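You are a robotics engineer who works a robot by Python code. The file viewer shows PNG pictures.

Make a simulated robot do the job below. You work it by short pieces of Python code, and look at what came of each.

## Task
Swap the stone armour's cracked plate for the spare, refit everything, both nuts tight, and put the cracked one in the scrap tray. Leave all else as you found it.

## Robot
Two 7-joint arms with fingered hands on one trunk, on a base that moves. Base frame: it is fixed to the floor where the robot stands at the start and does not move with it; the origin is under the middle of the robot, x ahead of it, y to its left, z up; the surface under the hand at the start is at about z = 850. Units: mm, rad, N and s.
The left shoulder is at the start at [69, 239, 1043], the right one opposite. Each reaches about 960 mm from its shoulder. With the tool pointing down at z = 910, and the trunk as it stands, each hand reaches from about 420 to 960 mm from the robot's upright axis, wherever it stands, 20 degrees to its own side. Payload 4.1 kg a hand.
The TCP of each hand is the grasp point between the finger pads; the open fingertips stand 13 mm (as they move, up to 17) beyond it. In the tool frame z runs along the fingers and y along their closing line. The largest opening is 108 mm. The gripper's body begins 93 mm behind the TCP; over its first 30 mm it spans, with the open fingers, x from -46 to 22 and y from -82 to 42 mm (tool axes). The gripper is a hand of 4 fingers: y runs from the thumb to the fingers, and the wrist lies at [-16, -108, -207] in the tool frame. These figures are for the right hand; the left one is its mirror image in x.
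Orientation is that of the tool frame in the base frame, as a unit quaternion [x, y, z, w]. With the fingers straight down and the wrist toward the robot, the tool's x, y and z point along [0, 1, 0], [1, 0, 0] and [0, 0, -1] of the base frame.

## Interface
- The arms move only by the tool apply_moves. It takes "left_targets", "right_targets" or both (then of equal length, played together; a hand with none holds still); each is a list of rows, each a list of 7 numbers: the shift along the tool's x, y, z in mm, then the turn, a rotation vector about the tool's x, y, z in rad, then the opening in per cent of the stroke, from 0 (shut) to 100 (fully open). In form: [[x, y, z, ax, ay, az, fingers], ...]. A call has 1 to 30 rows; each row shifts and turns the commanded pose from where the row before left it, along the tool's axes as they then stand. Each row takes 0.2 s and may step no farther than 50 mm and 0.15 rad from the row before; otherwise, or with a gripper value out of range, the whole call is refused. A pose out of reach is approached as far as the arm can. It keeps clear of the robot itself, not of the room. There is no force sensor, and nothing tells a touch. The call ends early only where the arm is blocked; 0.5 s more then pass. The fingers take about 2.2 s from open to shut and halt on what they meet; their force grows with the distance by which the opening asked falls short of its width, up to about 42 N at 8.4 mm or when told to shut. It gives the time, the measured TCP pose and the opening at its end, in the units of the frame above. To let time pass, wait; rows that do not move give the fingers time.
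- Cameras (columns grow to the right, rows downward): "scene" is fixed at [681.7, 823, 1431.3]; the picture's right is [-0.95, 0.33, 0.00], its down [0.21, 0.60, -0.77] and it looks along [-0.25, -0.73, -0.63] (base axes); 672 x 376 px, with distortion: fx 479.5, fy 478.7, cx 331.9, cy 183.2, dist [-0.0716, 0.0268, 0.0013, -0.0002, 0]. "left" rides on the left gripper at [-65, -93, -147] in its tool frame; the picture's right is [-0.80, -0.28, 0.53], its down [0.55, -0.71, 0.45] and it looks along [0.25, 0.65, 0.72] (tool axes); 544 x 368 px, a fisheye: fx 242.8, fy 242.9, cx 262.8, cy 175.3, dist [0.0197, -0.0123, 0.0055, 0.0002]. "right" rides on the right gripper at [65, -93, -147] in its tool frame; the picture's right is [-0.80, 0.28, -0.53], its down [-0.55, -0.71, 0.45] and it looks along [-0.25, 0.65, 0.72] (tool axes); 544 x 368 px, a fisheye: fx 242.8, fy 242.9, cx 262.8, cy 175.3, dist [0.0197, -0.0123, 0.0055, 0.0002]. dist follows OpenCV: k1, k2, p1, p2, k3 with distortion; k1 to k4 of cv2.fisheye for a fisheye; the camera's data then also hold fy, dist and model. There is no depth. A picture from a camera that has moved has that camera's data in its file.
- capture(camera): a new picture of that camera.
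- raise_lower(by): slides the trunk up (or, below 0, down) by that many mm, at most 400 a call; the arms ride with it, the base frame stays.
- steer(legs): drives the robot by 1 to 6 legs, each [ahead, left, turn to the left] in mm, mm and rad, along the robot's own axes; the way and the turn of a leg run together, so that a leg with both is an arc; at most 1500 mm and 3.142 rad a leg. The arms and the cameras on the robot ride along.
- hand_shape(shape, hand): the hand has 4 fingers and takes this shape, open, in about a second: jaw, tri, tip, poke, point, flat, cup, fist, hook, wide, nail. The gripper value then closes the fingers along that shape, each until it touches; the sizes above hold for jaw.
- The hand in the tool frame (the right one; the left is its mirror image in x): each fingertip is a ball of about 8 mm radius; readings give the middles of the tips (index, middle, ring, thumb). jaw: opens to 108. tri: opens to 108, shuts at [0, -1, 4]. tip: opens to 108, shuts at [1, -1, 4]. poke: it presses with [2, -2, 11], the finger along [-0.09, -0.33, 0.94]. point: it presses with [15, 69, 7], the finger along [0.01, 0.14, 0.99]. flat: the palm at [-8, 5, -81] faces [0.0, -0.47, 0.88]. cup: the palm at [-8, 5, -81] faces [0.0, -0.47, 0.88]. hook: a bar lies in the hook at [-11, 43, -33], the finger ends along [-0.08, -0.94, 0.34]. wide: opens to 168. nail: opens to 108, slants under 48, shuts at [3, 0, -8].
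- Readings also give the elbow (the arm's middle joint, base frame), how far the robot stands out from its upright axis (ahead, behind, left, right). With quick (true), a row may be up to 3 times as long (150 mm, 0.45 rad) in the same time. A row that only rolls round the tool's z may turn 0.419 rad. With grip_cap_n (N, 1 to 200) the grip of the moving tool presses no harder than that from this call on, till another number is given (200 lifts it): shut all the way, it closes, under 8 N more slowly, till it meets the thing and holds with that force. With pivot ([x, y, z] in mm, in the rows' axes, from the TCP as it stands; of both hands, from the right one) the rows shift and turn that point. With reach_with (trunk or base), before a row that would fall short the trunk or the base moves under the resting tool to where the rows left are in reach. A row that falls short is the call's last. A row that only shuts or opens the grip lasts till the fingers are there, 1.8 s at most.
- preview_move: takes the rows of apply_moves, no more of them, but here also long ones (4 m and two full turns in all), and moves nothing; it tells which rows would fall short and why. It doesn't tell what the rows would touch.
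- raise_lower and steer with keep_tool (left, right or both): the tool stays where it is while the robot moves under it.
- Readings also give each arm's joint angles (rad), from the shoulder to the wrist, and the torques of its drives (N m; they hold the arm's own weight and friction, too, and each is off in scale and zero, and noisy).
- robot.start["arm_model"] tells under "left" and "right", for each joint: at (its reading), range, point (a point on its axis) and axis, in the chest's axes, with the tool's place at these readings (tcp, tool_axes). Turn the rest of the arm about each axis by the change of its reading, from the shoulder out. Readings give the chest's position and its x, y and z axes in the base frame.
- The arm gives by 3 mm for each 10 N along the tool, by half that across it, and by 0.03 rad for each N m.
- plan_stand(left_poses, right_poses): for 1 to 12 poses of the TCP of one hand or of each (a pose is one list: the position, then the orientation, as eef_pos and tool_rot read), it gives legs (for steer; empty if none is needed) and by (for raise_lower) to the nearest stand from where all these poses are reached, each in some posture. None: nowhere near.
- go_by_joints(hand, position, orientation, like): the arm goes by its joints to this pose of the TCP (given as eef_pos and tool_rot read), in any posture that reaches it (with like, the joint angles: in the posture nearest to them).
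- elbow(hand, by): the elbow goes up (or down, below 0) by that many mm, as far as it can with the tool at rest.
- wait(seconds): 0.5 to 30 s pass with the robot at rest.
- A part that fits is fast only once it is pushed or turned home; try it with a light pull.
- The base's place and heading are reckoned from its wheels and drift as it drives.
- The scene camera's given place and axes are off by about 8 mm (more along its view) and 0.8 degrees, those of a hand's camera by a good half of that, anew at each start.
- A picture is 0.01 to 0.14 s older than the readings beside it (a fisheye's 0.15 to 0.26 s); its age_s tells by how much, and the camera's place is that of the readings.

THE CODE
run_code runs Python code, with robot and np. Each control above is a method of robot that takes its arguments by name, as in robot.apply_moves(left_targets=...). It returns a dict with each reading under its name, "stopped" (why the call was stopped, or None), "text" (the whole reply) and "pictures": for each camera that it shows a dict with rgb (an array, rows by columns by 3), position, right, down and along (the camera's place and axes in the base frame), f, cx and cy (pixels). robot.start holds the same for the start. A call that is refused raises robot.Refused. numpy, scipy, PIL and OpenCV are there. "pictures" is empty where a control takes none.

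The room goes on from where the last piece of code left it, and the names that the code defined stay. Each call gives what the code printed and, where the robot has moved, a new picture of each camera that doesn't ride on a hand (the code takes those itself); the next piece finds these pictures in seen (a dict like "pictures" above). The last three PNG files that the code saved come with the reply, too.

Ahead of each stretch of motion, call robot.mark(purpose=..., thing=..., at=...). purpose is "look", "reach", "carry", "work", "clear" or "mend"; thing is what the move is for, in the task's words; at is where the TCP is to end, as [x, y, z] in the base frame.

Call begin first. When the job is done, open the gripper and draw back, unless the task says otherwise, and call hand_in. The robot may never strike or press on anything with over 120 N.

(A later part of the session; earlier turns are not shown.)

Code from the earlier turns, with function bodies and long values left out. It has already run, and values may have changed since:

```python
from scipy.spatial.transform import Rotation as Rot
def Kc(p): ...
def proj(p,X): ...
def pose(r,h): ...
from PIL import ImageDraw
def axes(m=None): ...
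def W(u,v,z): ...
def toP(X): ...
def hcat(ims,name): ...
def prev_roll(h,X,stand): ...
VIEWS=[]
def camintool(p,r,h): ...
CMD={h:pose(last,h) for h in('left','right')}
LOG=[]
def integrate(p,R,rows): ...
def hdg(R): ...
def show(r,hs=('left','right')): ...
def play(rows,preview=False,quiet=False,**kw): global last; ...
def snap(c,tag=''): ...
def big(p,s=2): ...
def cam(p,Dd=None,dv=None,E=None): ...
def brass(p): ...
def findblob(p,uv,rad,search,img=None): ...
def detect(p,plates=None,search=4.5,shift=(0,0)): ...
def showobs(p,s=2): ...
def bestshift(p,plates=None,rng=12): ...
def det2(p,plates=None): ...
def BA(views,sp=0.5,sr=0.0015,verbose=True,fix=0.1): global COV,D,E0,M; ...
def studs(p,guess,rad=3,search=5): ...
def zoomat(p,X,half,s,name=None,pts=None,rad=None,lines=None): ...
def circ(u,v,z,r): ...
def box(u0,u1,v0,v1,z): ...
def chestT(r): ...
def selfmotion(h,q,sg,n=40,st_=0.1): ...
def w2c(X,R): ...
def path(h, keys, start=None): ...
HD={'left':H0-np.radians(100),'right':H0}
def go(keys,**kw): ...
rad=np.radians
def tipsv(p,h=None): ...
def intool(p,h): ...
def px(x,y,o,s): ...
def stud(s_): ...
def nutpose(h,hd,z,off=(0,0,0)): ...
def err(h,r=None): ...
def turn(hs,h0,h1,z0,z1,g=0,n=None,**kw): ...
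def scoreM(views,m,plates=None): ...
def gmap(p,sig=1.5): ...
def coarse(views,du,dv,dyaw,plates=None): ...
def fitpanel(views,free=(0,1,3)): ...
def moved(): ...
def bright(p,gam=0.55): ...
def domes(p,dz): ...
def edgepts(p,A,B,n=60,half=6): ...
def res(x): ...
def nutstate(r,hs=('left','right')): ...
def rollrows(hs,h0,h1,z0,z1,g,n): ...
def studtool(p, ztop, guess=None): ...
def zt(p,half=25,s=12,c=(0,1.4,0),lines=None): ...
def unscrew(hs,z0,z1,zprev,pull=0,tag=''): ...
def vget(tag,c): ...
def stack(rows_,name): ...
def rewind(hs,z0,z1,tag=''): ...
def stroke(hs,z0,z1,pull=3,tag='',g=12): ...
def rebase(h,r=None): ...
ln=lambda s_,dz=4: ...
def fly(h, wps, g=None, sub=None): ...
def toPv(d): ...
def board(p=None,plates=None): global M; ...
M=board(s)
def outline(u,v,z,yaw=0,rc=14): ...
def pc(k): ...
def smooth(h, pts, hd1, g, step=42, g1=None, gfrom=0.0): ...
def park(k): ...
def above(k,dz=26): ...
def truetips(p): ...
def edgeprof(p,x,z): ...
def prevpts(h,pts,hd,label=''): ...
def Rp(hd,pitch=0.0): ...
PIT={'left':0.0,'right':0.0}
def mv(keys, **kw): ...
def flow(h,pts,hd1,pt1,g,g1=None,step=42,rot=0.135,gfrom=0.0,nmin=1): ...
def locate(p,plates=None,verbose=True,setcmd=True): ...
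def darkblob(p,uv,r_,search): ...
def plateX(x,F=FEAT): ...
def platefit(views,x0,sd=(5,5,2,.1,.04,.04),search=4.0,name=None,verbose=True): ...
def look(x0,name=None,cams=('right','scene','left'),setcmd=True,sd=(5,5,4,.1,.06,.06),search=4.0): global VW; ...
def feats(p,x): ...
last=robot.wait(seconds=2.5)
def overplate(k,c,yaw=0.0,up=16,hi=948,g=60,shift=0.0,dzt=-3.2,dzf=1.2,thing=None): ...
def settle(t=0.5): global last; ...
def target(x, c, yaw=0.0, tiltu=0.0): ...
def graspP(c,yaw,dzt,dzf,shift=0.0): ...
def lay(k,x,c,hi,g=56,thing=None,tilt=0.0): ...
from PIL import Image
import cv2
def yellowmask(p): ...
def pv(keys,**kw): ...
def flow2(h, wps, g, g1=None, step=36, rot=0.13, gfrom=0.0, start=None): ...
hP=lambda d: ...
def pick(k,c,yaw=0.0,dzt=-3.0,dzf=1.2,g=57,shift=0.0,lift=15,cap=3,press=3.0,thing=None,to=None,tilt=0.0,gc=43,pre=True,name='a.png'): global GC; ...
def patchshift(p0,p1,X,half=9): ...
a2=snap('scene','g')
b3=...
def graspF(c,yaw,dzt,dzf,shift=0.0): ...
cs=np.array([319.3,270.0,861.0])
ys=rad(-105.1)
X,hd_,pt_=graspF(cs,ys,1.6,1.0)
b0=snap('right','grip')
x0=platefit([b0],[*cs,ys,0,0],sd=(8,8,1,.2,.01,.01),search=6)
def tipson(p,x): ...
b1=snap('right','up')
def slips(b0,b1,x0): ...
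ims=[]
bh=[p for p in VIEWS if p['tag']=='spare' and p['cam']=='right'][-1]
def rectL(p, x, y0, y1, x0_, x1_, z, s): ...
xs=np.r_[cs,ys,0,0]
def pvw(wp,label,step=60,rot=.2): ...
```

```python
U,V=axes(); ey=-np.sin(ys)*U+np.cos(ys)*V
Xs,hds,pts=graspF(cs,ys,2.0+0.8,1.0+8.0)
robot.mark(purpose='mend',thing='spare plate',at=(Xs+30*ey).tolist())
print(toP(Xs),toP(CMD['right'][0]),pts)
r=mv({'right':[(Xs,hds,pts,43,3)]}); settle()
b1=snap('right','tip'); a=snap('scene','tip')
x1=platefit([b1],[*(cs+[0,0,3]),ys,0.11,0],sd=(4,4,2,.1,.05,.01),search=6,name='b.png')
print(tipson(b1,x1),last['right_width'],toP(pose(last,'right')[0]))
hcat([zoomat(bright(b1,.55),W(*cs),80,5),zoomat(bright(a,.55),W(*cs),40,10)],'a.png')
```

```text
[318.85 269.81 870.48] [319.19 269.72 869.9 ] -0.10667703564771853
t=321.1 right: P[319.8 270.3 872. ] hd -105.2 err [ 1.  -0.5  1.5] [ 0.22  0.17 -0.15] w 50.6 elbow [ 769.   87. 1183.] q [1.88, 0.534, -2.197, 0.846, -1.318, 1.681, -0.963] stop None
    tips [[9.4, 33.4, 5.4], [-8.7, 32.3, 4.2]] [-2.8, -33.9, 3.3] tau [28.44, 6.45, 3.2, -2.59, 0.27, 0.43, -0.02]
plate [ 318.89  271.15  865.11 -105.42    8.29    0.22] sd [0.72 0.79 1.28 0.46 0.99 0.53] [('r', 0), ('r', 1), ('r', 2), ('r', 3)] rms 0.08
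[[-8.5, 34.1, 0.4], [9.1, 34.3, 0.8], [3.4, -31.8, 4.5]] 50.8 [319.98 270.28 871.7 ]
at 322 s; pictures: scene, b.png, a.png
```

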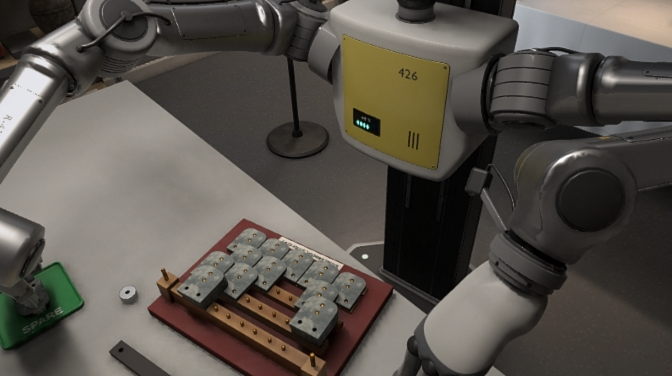

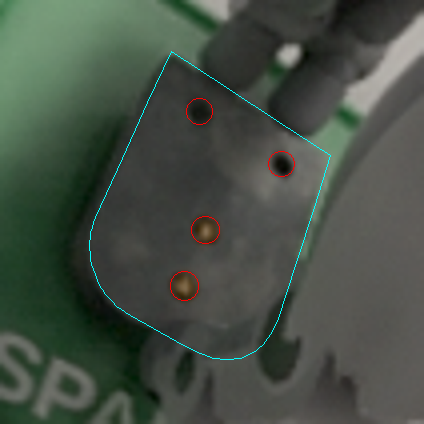

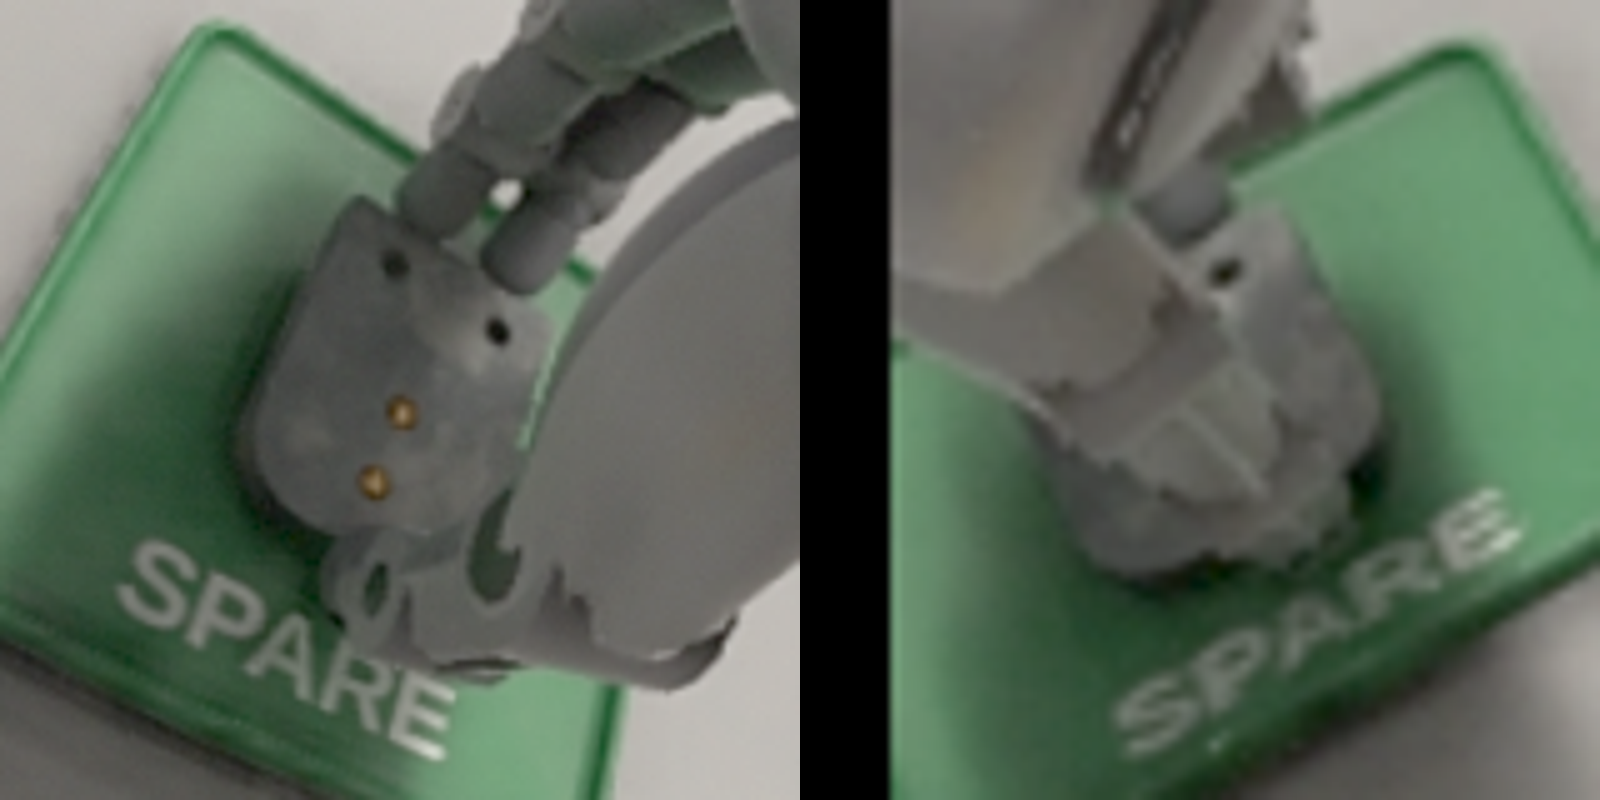

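```python
r=mv({'right':[(Xs+12*ey+[0,0,.6],hds,pts,43,3)]}); settle()
b2=snap('right','tip'); a3=snap('scene','tip')
x1=platefit([b2],[*(x1[:3]+toPv(12*ey)),*x1[3:]],sd=(4,4,2,.1,.05,.01),search=6)
print(tipson(b2,x1),last['right_width'],toP(pose(last,'right')[0]))
print('tray',patchshift(a,a3,W(268,300,853),7),patchshift(a,a3,W(350,205,855),7))
hcat([zoomat(bright(b2,.55),W(*cs),80,5),zoomat(bright(a3,.55),W(*cs),40,10)],'a.png')
```

```text
t=322.7 right: P[329.5 267.3 873.3] hd -105.1 err [-0.1  1.1  2.2] [ 0.22  0.18 -0.04] w 50.8 elbow [ 772.   78. 1186.] q [1.883, 0.559, -2.201, 0.873, -1.325, 1.67, -0.962] stop None
    tips [[8.9, 32.1, 4.5], [-8.7, 32.3, 4.2]] [-2.8, -33.9, 3.3] tau [29.23, 6.99, 3.08, -2.09, 0.22, 0.57, 0.13]
plate [ 327.87  268.39  867.05 -105.69    7.6     0.45] sd [0.8  0.87 1.42 0.48 1.03 0.54] [('r', 0), ('r', 1), ('r', 2), ('r', 3)] rms 0.10
[[-8.5, 34.5, 0.5], [9.1, 34.9, 0.9], [4.3, -31.8, 4.0]] 50.5 [329.46 267.2  873.4 ]
tray (array([-1.  , -2.25]), 4.886031039286484, 0.9588379859924316) (array([-0.75, -1.75]), 4.046970705357311, 0.9938650727272034)
at 323 s; pictures: scene, a.png
```

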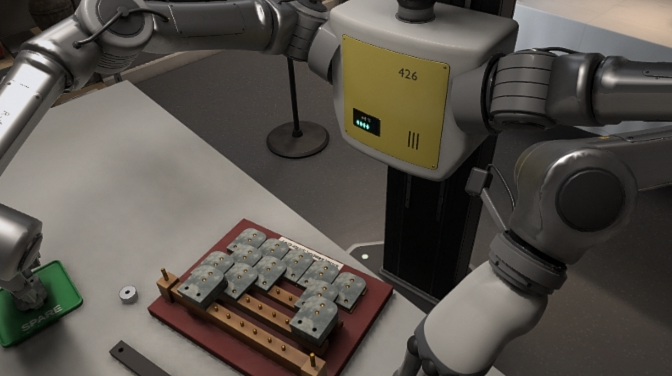

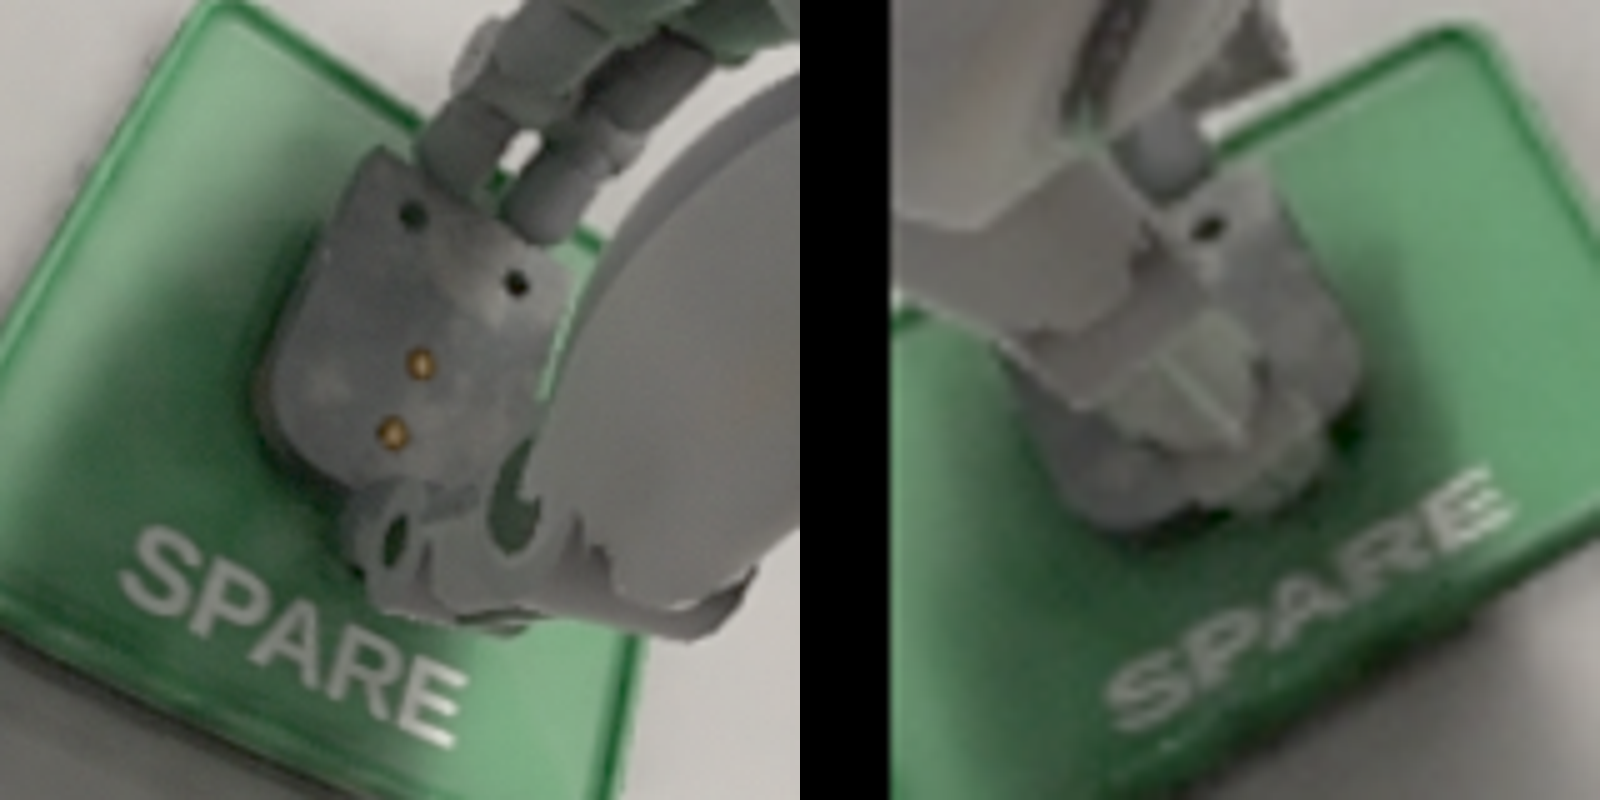

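```python
r=mv({'right':[(Xs+17*ey+[0,0,1.4],hds,pts,43,1),(Xs+39*ey+[0,0,1.4],hds,pts,43,3)]}); settle()
b3=snap('right','tip'); a4=snap('scene','tip')
x2=platefit([b3],[*(x1[:3]+toPv(27*ey)),*x1[3:]],sd=(4,4,2,.1,.05,.01),search=6)
print(tipson(b3,x2),last['right_width'],toP(pose(last,'right')[0]), slips(b2,b3,x1))
print('tray',patchshift(a3,a4,W(273,299,853),7),patchshift(a3,a4,W(355,204,855),7))
hcat([zoomat(bright(b3,.55),W(*x2[:3]),80,5),zoomat(bright(a4,.55),W(*cs),40,10)],'a.png')
hcat([rectL(p,xs,20,100,-65,20,z,8) for p,z in ((b3,857.5),(a4,857.5))],'b.png')
print((W(*x2[:3])-W(*cs))@ey)
```

```text
t=324.6 right: P[357.9 260.6 871.5] hd -105.1 err [ 1.6 -0.5 -0.4] [ 0.22  0.18 -0.04] w 50.4 elbow [ 779.   58. 1189.] q [1.887, 0.618, -2.21, 0.922, -1.347, 1.646, -0.969] stop None
    tips [[8.9, 32.1, 4.5], [-8.7, 32.3, 4.2]] [-3.3, -34.4, 2.9] tau [29.62, 5.51, 3.43, -3.02, 0.19, 0.64, 0.07]
plate [ 355.58  262.27  865.6  -105.44    7.8     0.62] sd [0.71 0.76 1.24 0.46 0.98 0.53] [('r', 0), ('r', 1), ('r', 2), ('r', 3)] rms 0.09
[[-8.1, 35.1, -0.1], [9.5, 35.4, 0.4], [4.5, -31.2, 3.8]] 50.1 [357.64 260.62 871.5 ] [-0.61, -0.44, -0.19, -0.25]
tray (array([-1.25, -2.25]), 5.194831918120128, 0.9582532644271851) (array([-1.25, -1.75]), 4.605137191595794, 0.9927294850349426)
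37.03626491373804
at 325 s; pictures: scene, a.png, b.png
```

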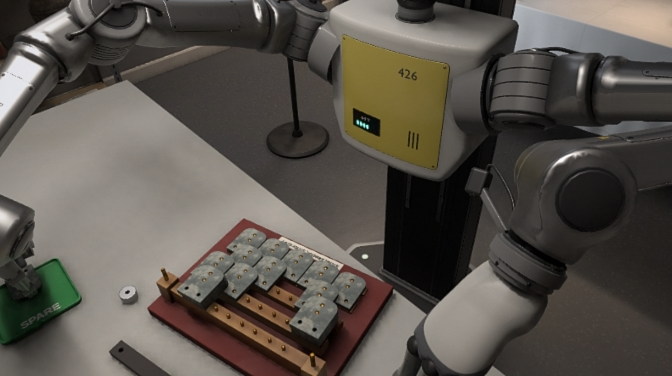

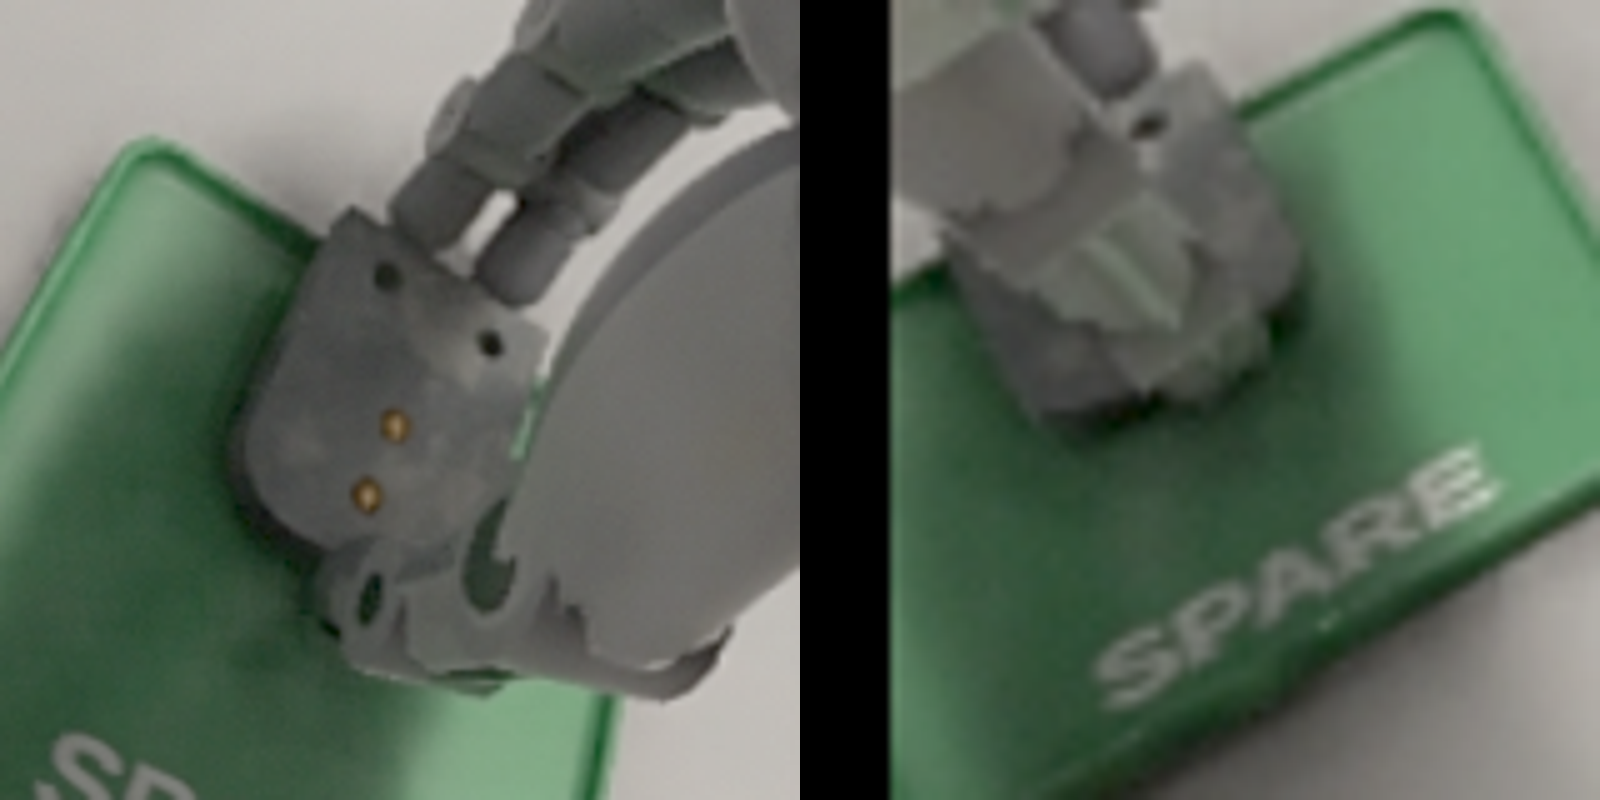

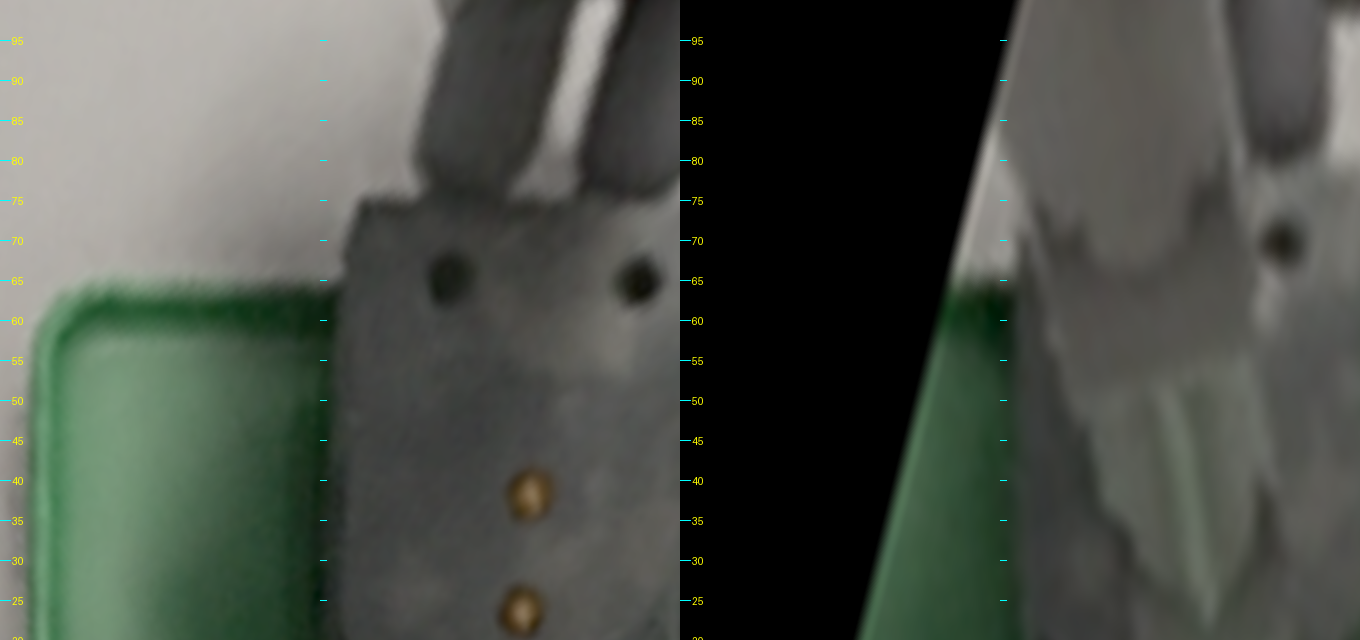

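```python
r=mv({'right':[(Xs+46.5*ey+[0,0,2.2],hds,pts,43,2)]})
Xe,hde,pte=graspF(cs,ys,2.0+1.6,1.0+5.8)
r=mv({'right':[(Xe+46.5*ey+[0,0,.8],hde,pte,43,2)]})
robot.mark(purpose='clear',thing='spare plate',at=(Xe+46*ey+[0,0,30]).tolist())
r=play({'right':[[0,0,0,0,0,0,56]]}); settle()
b4=snap('right','tip'); a5=snap('scene','tip')
x3=platefit([b4],[*(x2[:3]+toPv(7*ey)-[0,0,1.5]),x2[3],.08,0],sd=(4,4,1.5,.1,.05,.01),search=6)
print(tipson(b4,x3),last['right_width'],toP(pose(last,'right')[0]))
print('tray',patchshift(a4,a5,W(278,298,853),7),patchshift(a4,a5,W(360,203,855),7))
hcat([zoomat(bright(b4,.55),W(*x2[:3]),80,5),zoomat(bright(a5,.55),W(*cs),40,10)],'a.png')
hcat([rectL(p,xs,20,100,-65,20,z,8) for p,z in ((b4,857.5),(a5,857.5))],'b.png')
print((W(*x3[:3])-W(*cs))@ey)
```

```text
t=326.0 right: P[364.2 259.3 873.9] hd -105.1 err [1.5 0.7 1.2] [ 0.33  0.2  -0.04] w 49.1 elbow [ 779.   48. 1196.] q [1.888, 0.63, -2.211, 0.932, -1.351, 1.641, -0.972] stop None
    tips [[10.8, 32.5, 3.6], [-9.3, 31.4, 4.3]] [-3.0, -33.3, 2.9] tau [29.38, 6.21, 3.92, -2.63, 0.28, 0.67, -0.04]
t=326.9 right: P[365.3 257.6 873.4] hd -105.3 err [ 0.8 -1.1  2.8] [ 0.01 -0.05 -0.17] w 45.8 elbow [ 782.   46. 1195.] q [1.885, 0.653, -2.197, 0.941, -1.34, 1.623, -0.976] stop None
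    tips [[9.2, 31.0, 5.3], [-9.3, 31.4, 4.3]] [-3.5, -31.2, 2.7] tau [26.8, 5.03, 4.67, -1.91, 0.71, -0.06, -0.05]
t=328.3 right: P[365.2 258.6 871.3] hd -105.3 err [ 1.5 -0.5  0.7] [-0.1  -0.07 -0.17] w 60.0 elbow [ 783.   46. 1191.] q [1.883, 0.651, -2.199, 0.942, -1.342, 1.621, -0.972] stop None
    tips [[8.9, 37.3, 4.2], [-9.7, 37.9, 3.7]] [-4.0, -39.5, 2.9] tau [30.99, 5.51, 4.36, -2.84, 0.35, 0.61, 0.08]
plate [ 362.95  259.45  865.02 -105.83    5.77   -0.04] sd [0.58 0.67 1.13 0.43 0.92 0.51] [('r', 0), ('r', 1), ('r', 2), ('r', 3)] rms 0.07
[[-8.9, 40.1, 0.5], [9.7, 40.9, 1.0], [4.7, -36.5, 4.5]] 60.0 [365.18 258.48 871.3 ]
tray (array([ 0.  , -0.25]), 0.40512279611779706, 0.8724626302719116) (array([0., 0.]), 0.0, 0.9976294040679932)
44.891739886933486
at 329 s; pictures: scene, a.png, b.png
```

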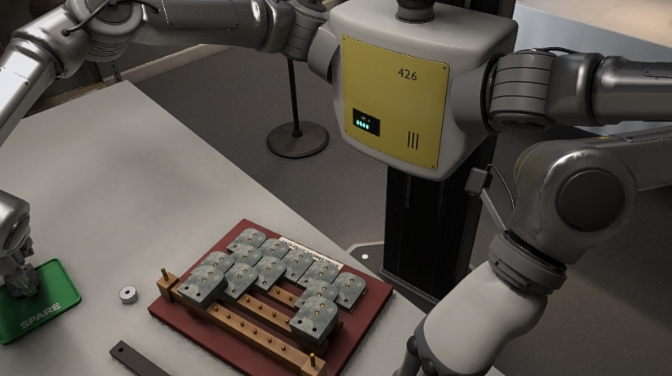

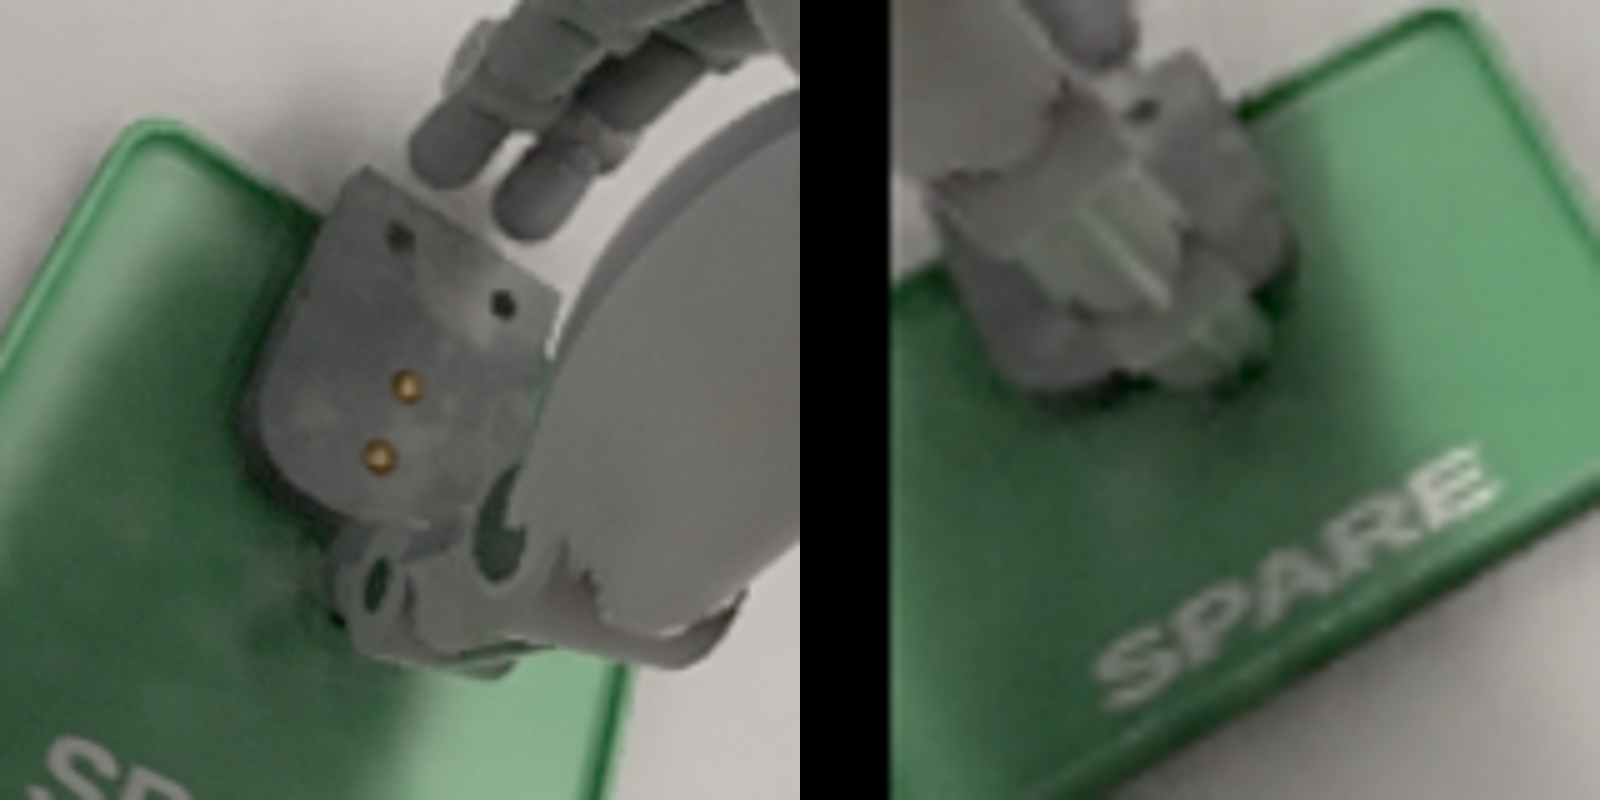

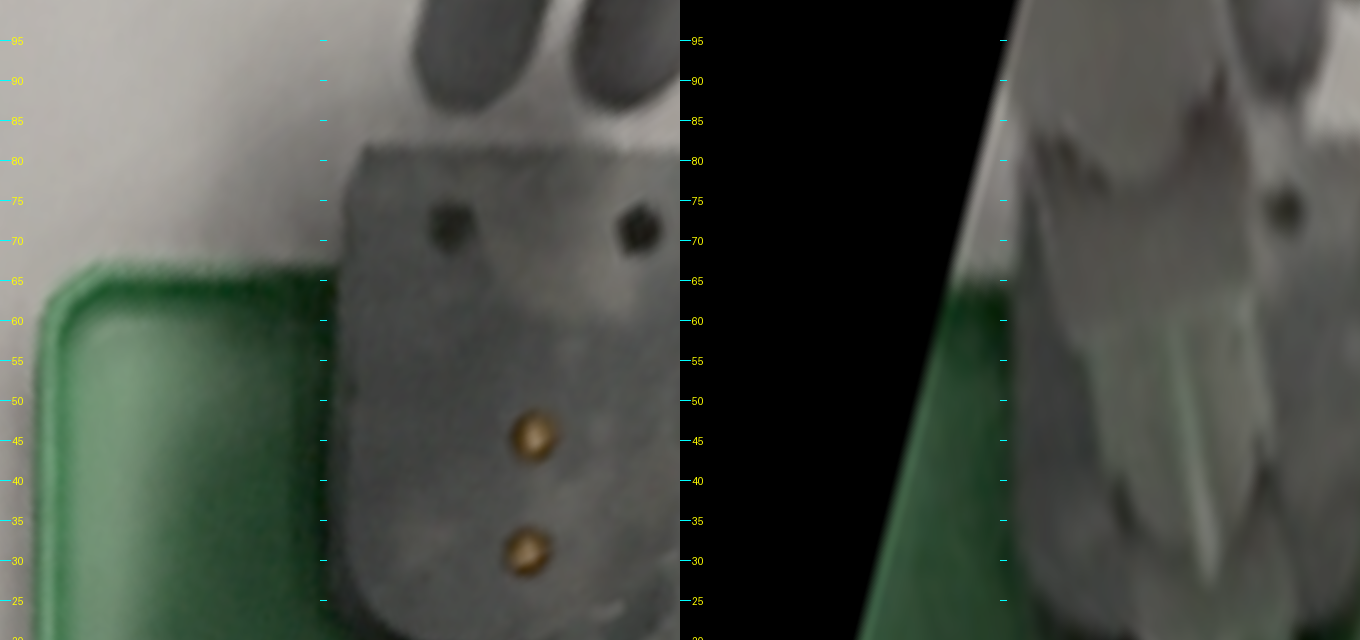

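```python
cs2=np.array([362.6,259.5,863.8]); ys2=rad(-105.8)
X,hd_,pt_=graspP(cs2,ys2,-0.7,-1.5,0.0)
robot.mark(purpose='reach',thing='spare plate',at=X.tolist())
t0=CMD['right'][0]
for mid in [(330,205),(325,195),(320,180)]:
    ks=flow2('right',[(t0+[0,0,26],HD['right'],PIT['right']),(W(*mid,908),hP(-195),0),(X+[0,0,32],hd_,pt_),(X+[0,0,18],hd_,pt_)],56,59,step=46,rot=.145,gfrom=.3)
    t=pv({'right':ks}); print(mid,len(ks),t)
    if 'every row' in t: break
if 'every row' in t and len(ks)<=30:
    r=mv({'right':ks}); settle()
    b=snap('right','spare2'); a=snap('scene','spare2')
    x4=platefit([b],[*cs2,ys2,rad(5.5),0],sd=(8,8,3,.2,.02,.01),search=6,name='a.png')
    x5=platefit([b,a],[*cs2,ys2,rad(5.5),0],sd=(8,8,3,.2,.02,.01),search=6,name='b.png')
    print(toP(pose(last,'right')[0]),toP(CMD['right'][0]),tipson(b,x4))
```

```text
(330, 205) 23 every row is in reach
t=334.6 right: P[363.8 261.3 883.9] hd 74.1 err [ 1.9  0.2 -0.4] [ 0.03 -0.06 -0.06] w 62.3 elbow [ 815. -102. 1161.] q [1.714, 1.021, -2.159, 1.005, -0.164, 1.126, 1.503] stop None
    tips [[9.9, 39.0, 3.6], [-9.5, 38.9, 3.8]] [-4.0, -40.6, 2.7] tau [28.94, 5.01, 6.98, -2.43, 1.72, 0.37, 0.13]
plate [ 366.1   256.53  870.7  -105.87    9.81    0.14] sd [0.7  0.87 1.72 0.4  0.93 0.53] [('r', 0), ('r', 1), ('r', 2), ('r', 3)] rms 0.16
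plate [ 366.1   256.53  870.7  -105.87    9.81    0.14] sd [0.7  0.87 1.72 0.4  0.93 0.53] [('r', 0), ('r', 1), ('r', 2), ('r', 3)] rms 0.16
[363.68 261.38 883.7 ] [362.7  259.78 884.3 ] [[5.9, -40.4, 16.8], [-13.5, -40.4, 16.5], [-8.0, 38.1, 3.6]]
at 335 s; pictures: scene, a.png, b.png
```

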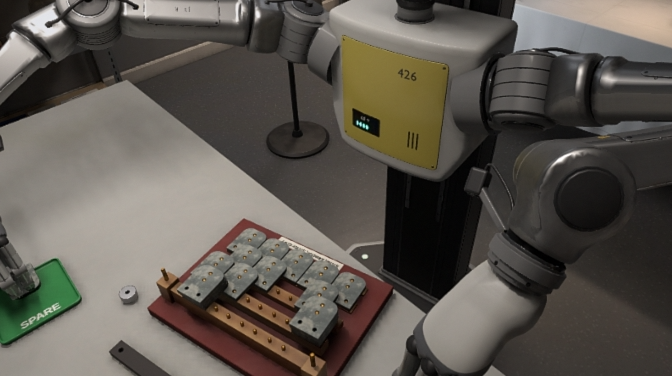

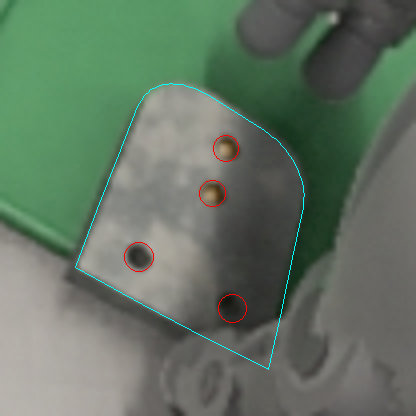

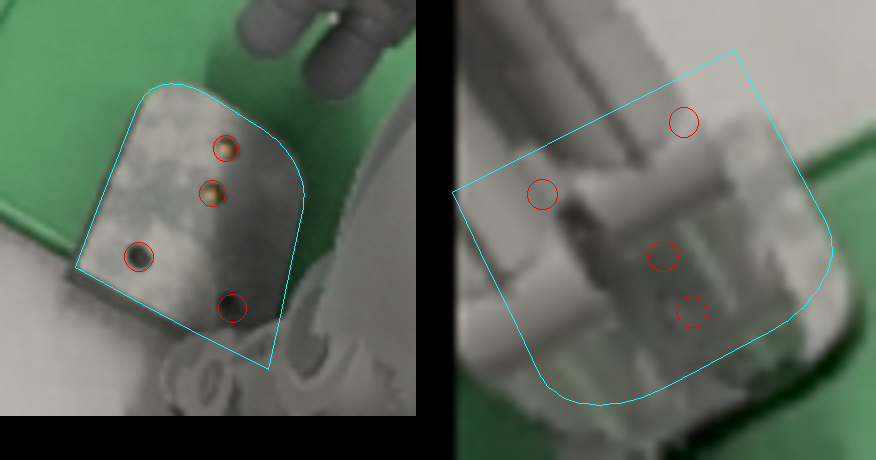

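```python
x4=platefit([b],[*cs2,ys2,rad(5.5),0],sd=(8,8,.3,.2,.005,.005),search=6,name='a.png')
print(tipson(b,x4))
x5=platefit([b,b4,a5],[*cs2,ys2,rad(5.5),0],sd=(8,8,3,.2,.03,.01),search=6,name='b.png')
print(tipson(b,x5))
hcat([zoomat(bright(b,.6),W(*cs2),80,5),zoomat(bright(a,.55),W(*cs2),40,10),zoomat(bright(a5,.55),W(*cs2),40,10)],'c.png')
```

```text
plate [ 363.33  259.93  863.85 -104.98    5.7     0.01] sd [0.2  0.19 0.3  0.54 0.32 0.29] [('r', 0), ('r', 1), ('r', 2), ('r', 3)] rms 0.53
[[7.8, -37.4, 20.3], [-11.6, -37.0, 20.1], [-4.9, 42.1, 12.8]]
plate [ 363.31  259.36  864.63 -105.38    6.82    0.05] sd [0.1  0.08 0.13 0.29 0.47 0.51] [('r', 0), ('r', 1), ('r', 2), ('r', 3), ('r', 0), ('r', 1), ('r', 2), ('r', 3)] rms 0.45
[[7.5, -37.1, 20.2], [-11.9, -36.9, 20.0], [-5.7, 42.1, 11.2]]
at 335 s; pictures: a.png, b.png
```

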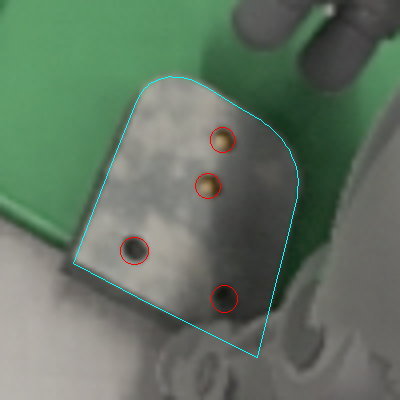

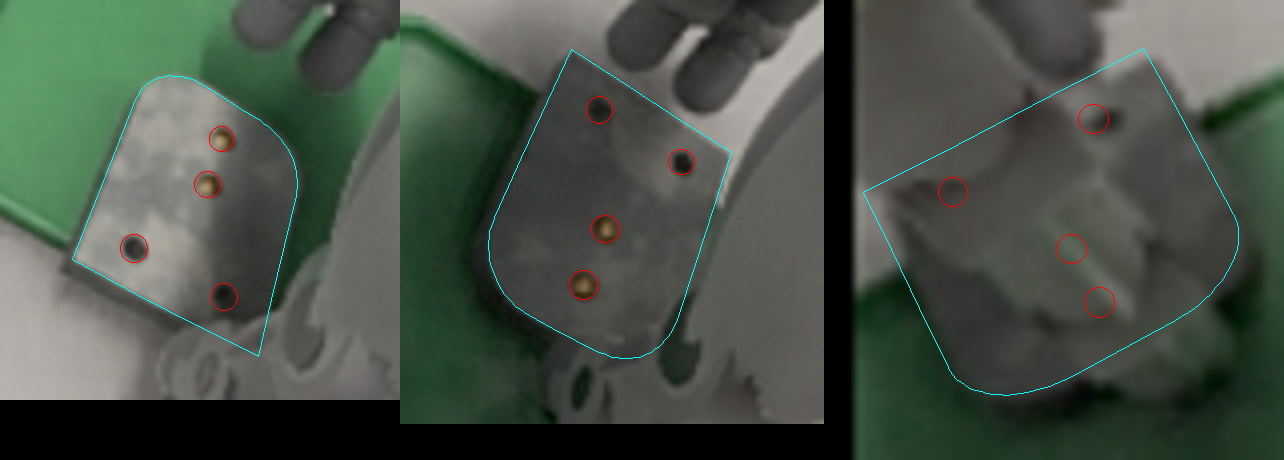

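```python
Image.fromarray(bright(b,.7)['rgb']).resize((1088,736),Image.LANCZOS).save('a.png')
bb=dict(b); res=locate(bb,setcmd=False)
hcat([zoomat(bright(b,.6),W(*cs2),70,8,pts=plateX(x5),rad=2.8,lines=[plateX(x5,toP(outline(0,0,0)))])],'b.png')
```

```text
too few rivets 0
at 335 s; pictures: a.png, b.png
```

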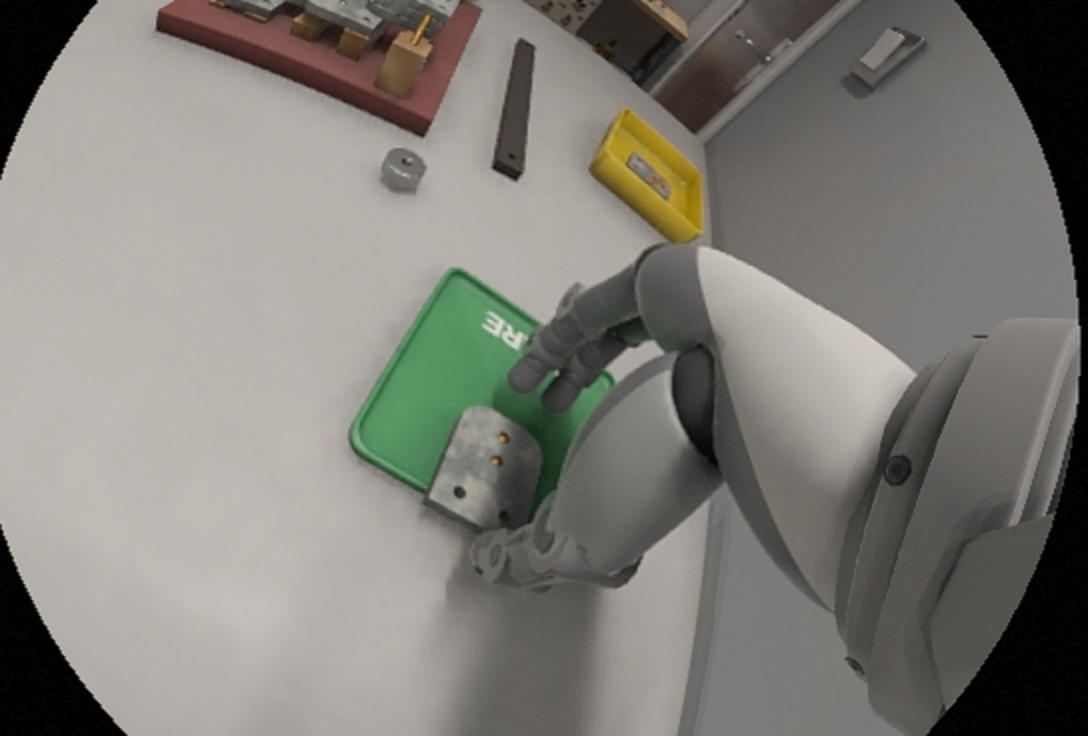

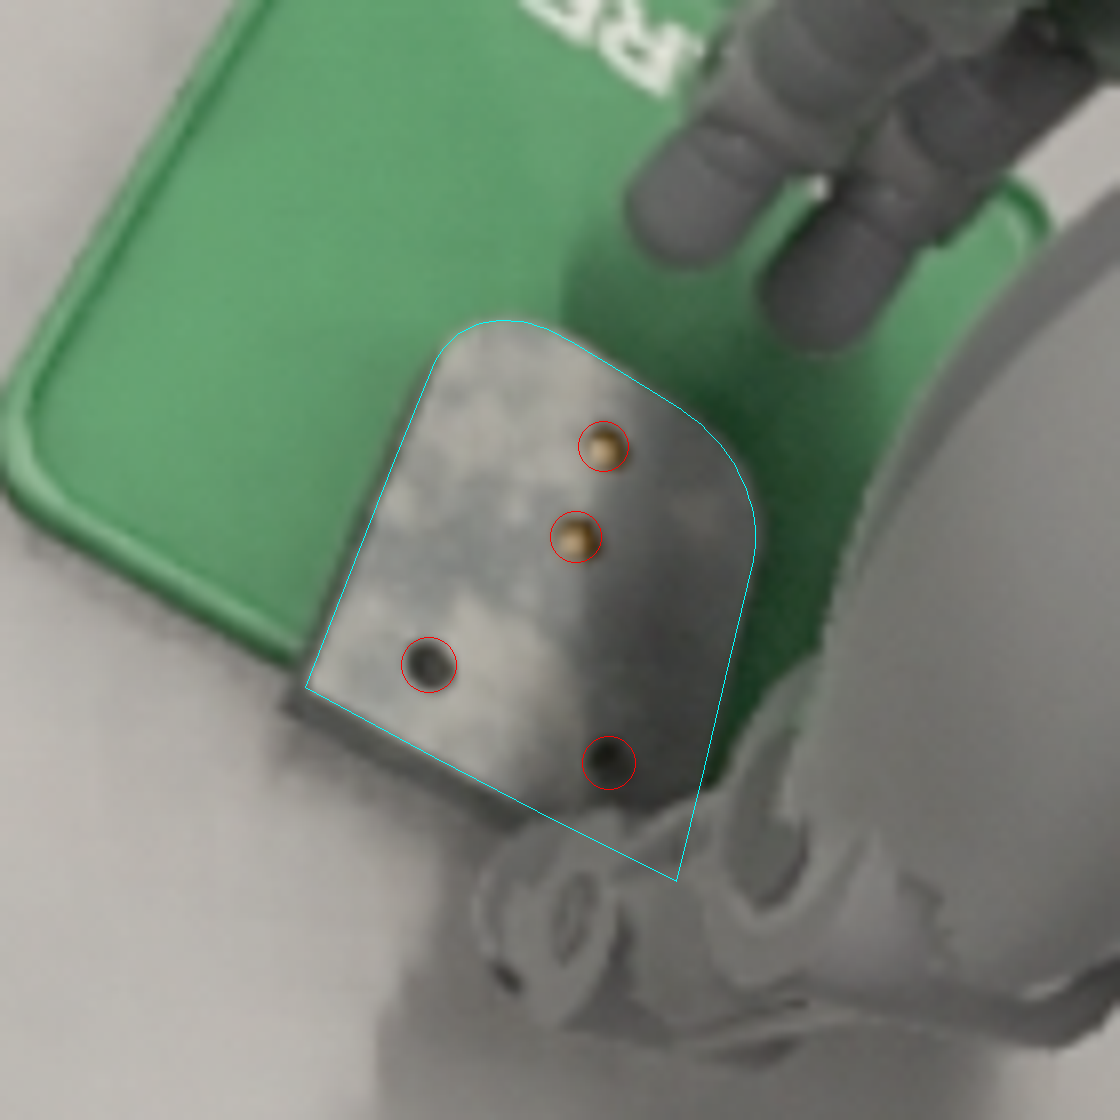

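```python
CMD['right']=pose(last,'right')
cs2=np.array([363.3,259.4,864.4]); ys2=rad(-105.4)
X,hd_,pt_=graspP(cs2,ys2,-0.7,-1.9,-0.3)
r=mv({'right':[(X+[0,0,6],hd_,pt_,58,2),(X-[0,0,1.5],hd_,pt_,58,2)]})
r=play({'right':[[0,0,0,0,0,0,43]]},grip_cap_n=5); settle()
b0=snap('right','grip'); x0=platefit([b0],[*cs2,ys2,rad(6.3),0],sd=(8,8,.7,.2,.01,.01),search=6)
print(tipson(b0,x0),last['right_width'])
robot.mark(purpose='carry',thing='spare plate',at=W(-23,55,891).tolist())
r=mv({'right':[(X+[0,0,3],hd_,pt_,43,2),(X+[0,0,10],hd_,pt_,43,2)]}); settle()
b1=snap('right','up')
print(slips(b0,b1,x0),last['right_width'])
hcat([zoomat(bright(p,.55),W(*cs2),66,5) for p in (b0,b1)],'a.png')
```

```text
t=336.3 right: P[363.2 258.8 867.7] hd 74.7 err [-0.9 -0.1  2.5] [-0.09 -0.14  0.13] w 62.4 elbow [ 818. -100. 1152.] q [1.689, 1.016, -2.155, 1.014, -0.173, 1.105, 1.485] stop None
    tips [[9.9, 39.0, 3.6], [-9.5, 38.9, 3.8]] [-4.0, -40.6, 2.7] tau [26.8, 4.25, 6.02, -1.81, 1.12, 0.08, -0.03]
t=337.6 right: P[362.8 259.2 867.7] hd 74.7 err [-0.9  0.4  2.5] [0.22 0.05 0.13] w 52.8 elbow [ 817. -102. 1149.] q [1.686, 1.018, -2.152, 1.014, -0.169, 1.105, 1.485] stop None
    tips [[8.9, 35.0, 5.0], [-9.5, 34.2, 3.6]] [-3.0, -33.4, 2.9] tau [26.22, 4.3, 5.44, -1.93, 0.96, 0.18, 0.03]
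plate [ 362.06  259.92  864.33 -105.7     6.42   -0.09] sd [0.33 0.38 0.65 0.36 0.44 0.56] [('r', 0), ('r', 1), ('r', 3)] rms 0.08
[[9.7, -33.9, 2.3], [-8.7, -33.1, 3.6], [-2.7, 34.2, -3.5]] 52.8
t=339.4 right: P[364.4 259.1 877.8] hd 74.7 err [ 0.1 -0.9  1.1] [-0.11 -0.02  0.13] w 52.6 elbow [ 816. -102. 1157.] q [1.705, 1.021, -2.155, 1.011, -0.178, 1.119, 1.497] stop None
    tips [[8.4, 34.0, 4.0], [-9.5, 34.2, 3.6]] [-3.0, -33.4, 2.9] tau [29.29, 4.87, 7.12, -2.5, 1.79, 0.35, 0.04]
[-0.28, -0.29, 0.0, -0.65] 52.6
at 340 s; pictures: scene, a.png
```

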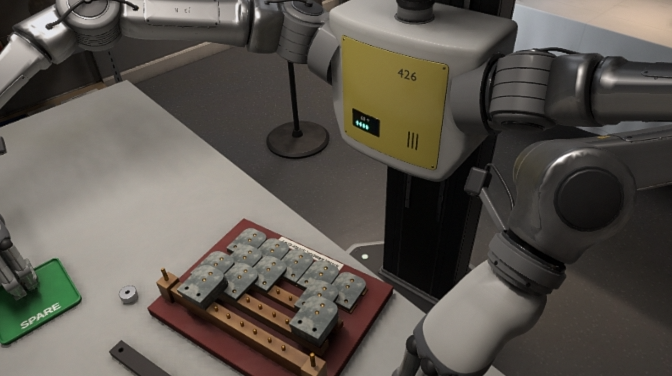

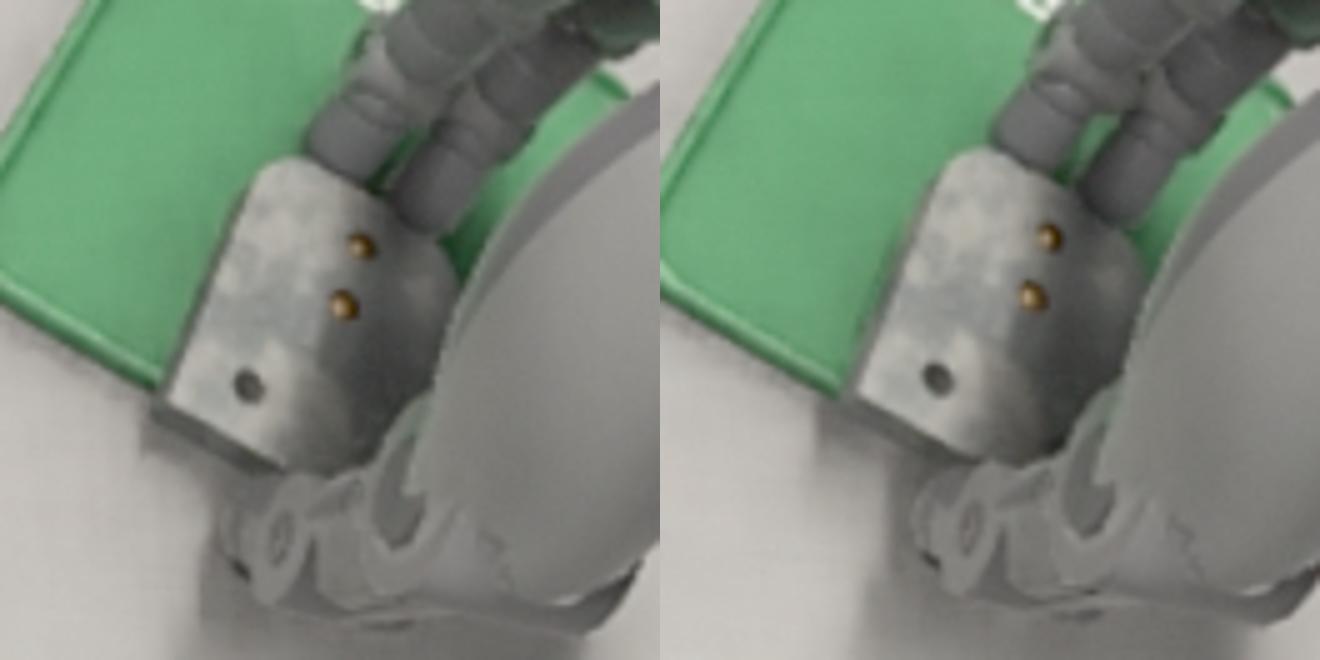

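```python
CMD['right']=pose(last,'right')
x=platefit([b1],[*(x0[:3]+[1.2,-.3,9.7]),*x0[3:]],sd=(3,3,.7,.1,.01,.01),search=4)
c=pc((1,1))
t1,hd_,pt_=target(x,c+[0,0,18]); print(toP(t1),np.degrees(hd_-M[3]),pt_)
t0=CMD['right'][0]
wp=[(t0+[0,0,22],HD['right'],PIT['right']),(W(215,95,925),hP(-225),pt_*.7),(W(80,52,932),hP(-190),pt_),(t1+[0,0,18],hd_,pt_),(t1,hd_,pt_)]
ks=flow2('right',wp,43,step=38,rot=.125)
t=pv({'right':ks}); print(len(ks),t)
if 'every row' in t:
    r=mv({'right':ks}); settle()
    x=look([*(c+[0,0,18]),0,0],'a.png',search=5)
    print(last['right_width'],slips(b1,VW[0],np.r_[x0[:3]+[1.2,-.3,9.7],x0[3:]]))
```

```text
plate [ 363.23  259.8   873.92 -105.11    6.62   -0.17] sd [0.32 0.37 0.65 0.36 0.44 0.56] [('r', 0), ('r', 1), ('r', 3)] rms 0.07
[-22.79  55.84 910.04] -180.05786765139575 0.03190006650923216
18 every row is in reach
t=344.0 right: P[-23.4  56.6 910.3] hd -180.3 err [0.2 0.9 0.3] [-0.1 -0.1 -0.2] w 52.4 elbow [ 727.  136. 1206.] q [1.962, 0.405, -1.878, 1.307, -0.492, 1.55, 0.853] stop None
    tips [[10.3, 33.2, 4.6], [-9.5, 34.2, 3.6]] [-3.0, -33.4, 2.9] tau [27.39, 8.38, 7.87, -1.05, 1.51, 0.7, 0.11]
right true P [-23.9  56.4 910.7] rot err [-0.38  0.71 -0.62] dv [-0.4 -0.   0.2  0.1  0.7 -0.4] n 14 rms 0.21 sd [0.14 0.14 0.34] vs cmd [-1.1  0.5  0.7]
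plate [-24.21  56.24 907.78  -0.84   7.99  -0.68] sd [0.1  0.12 0.16 0.4  0.49 1.27] [('r', 0), ('r', 1), ('r', 3), ('s', 0), ('s', 1), ('s', 2), ('l', 1), ('l', 2)] rms 0.11
  tips on plate [[10.6, -33.0, 1.9], [-9.2, -33.9, 3.5], [-2.8, 33.4, -3.7]]
  plate in tool [-0.25  0.2   2.95]
52.4 [0.0, 8.0, 4.07, 0.0]
at 344 s; pictures: scene, a.png
```

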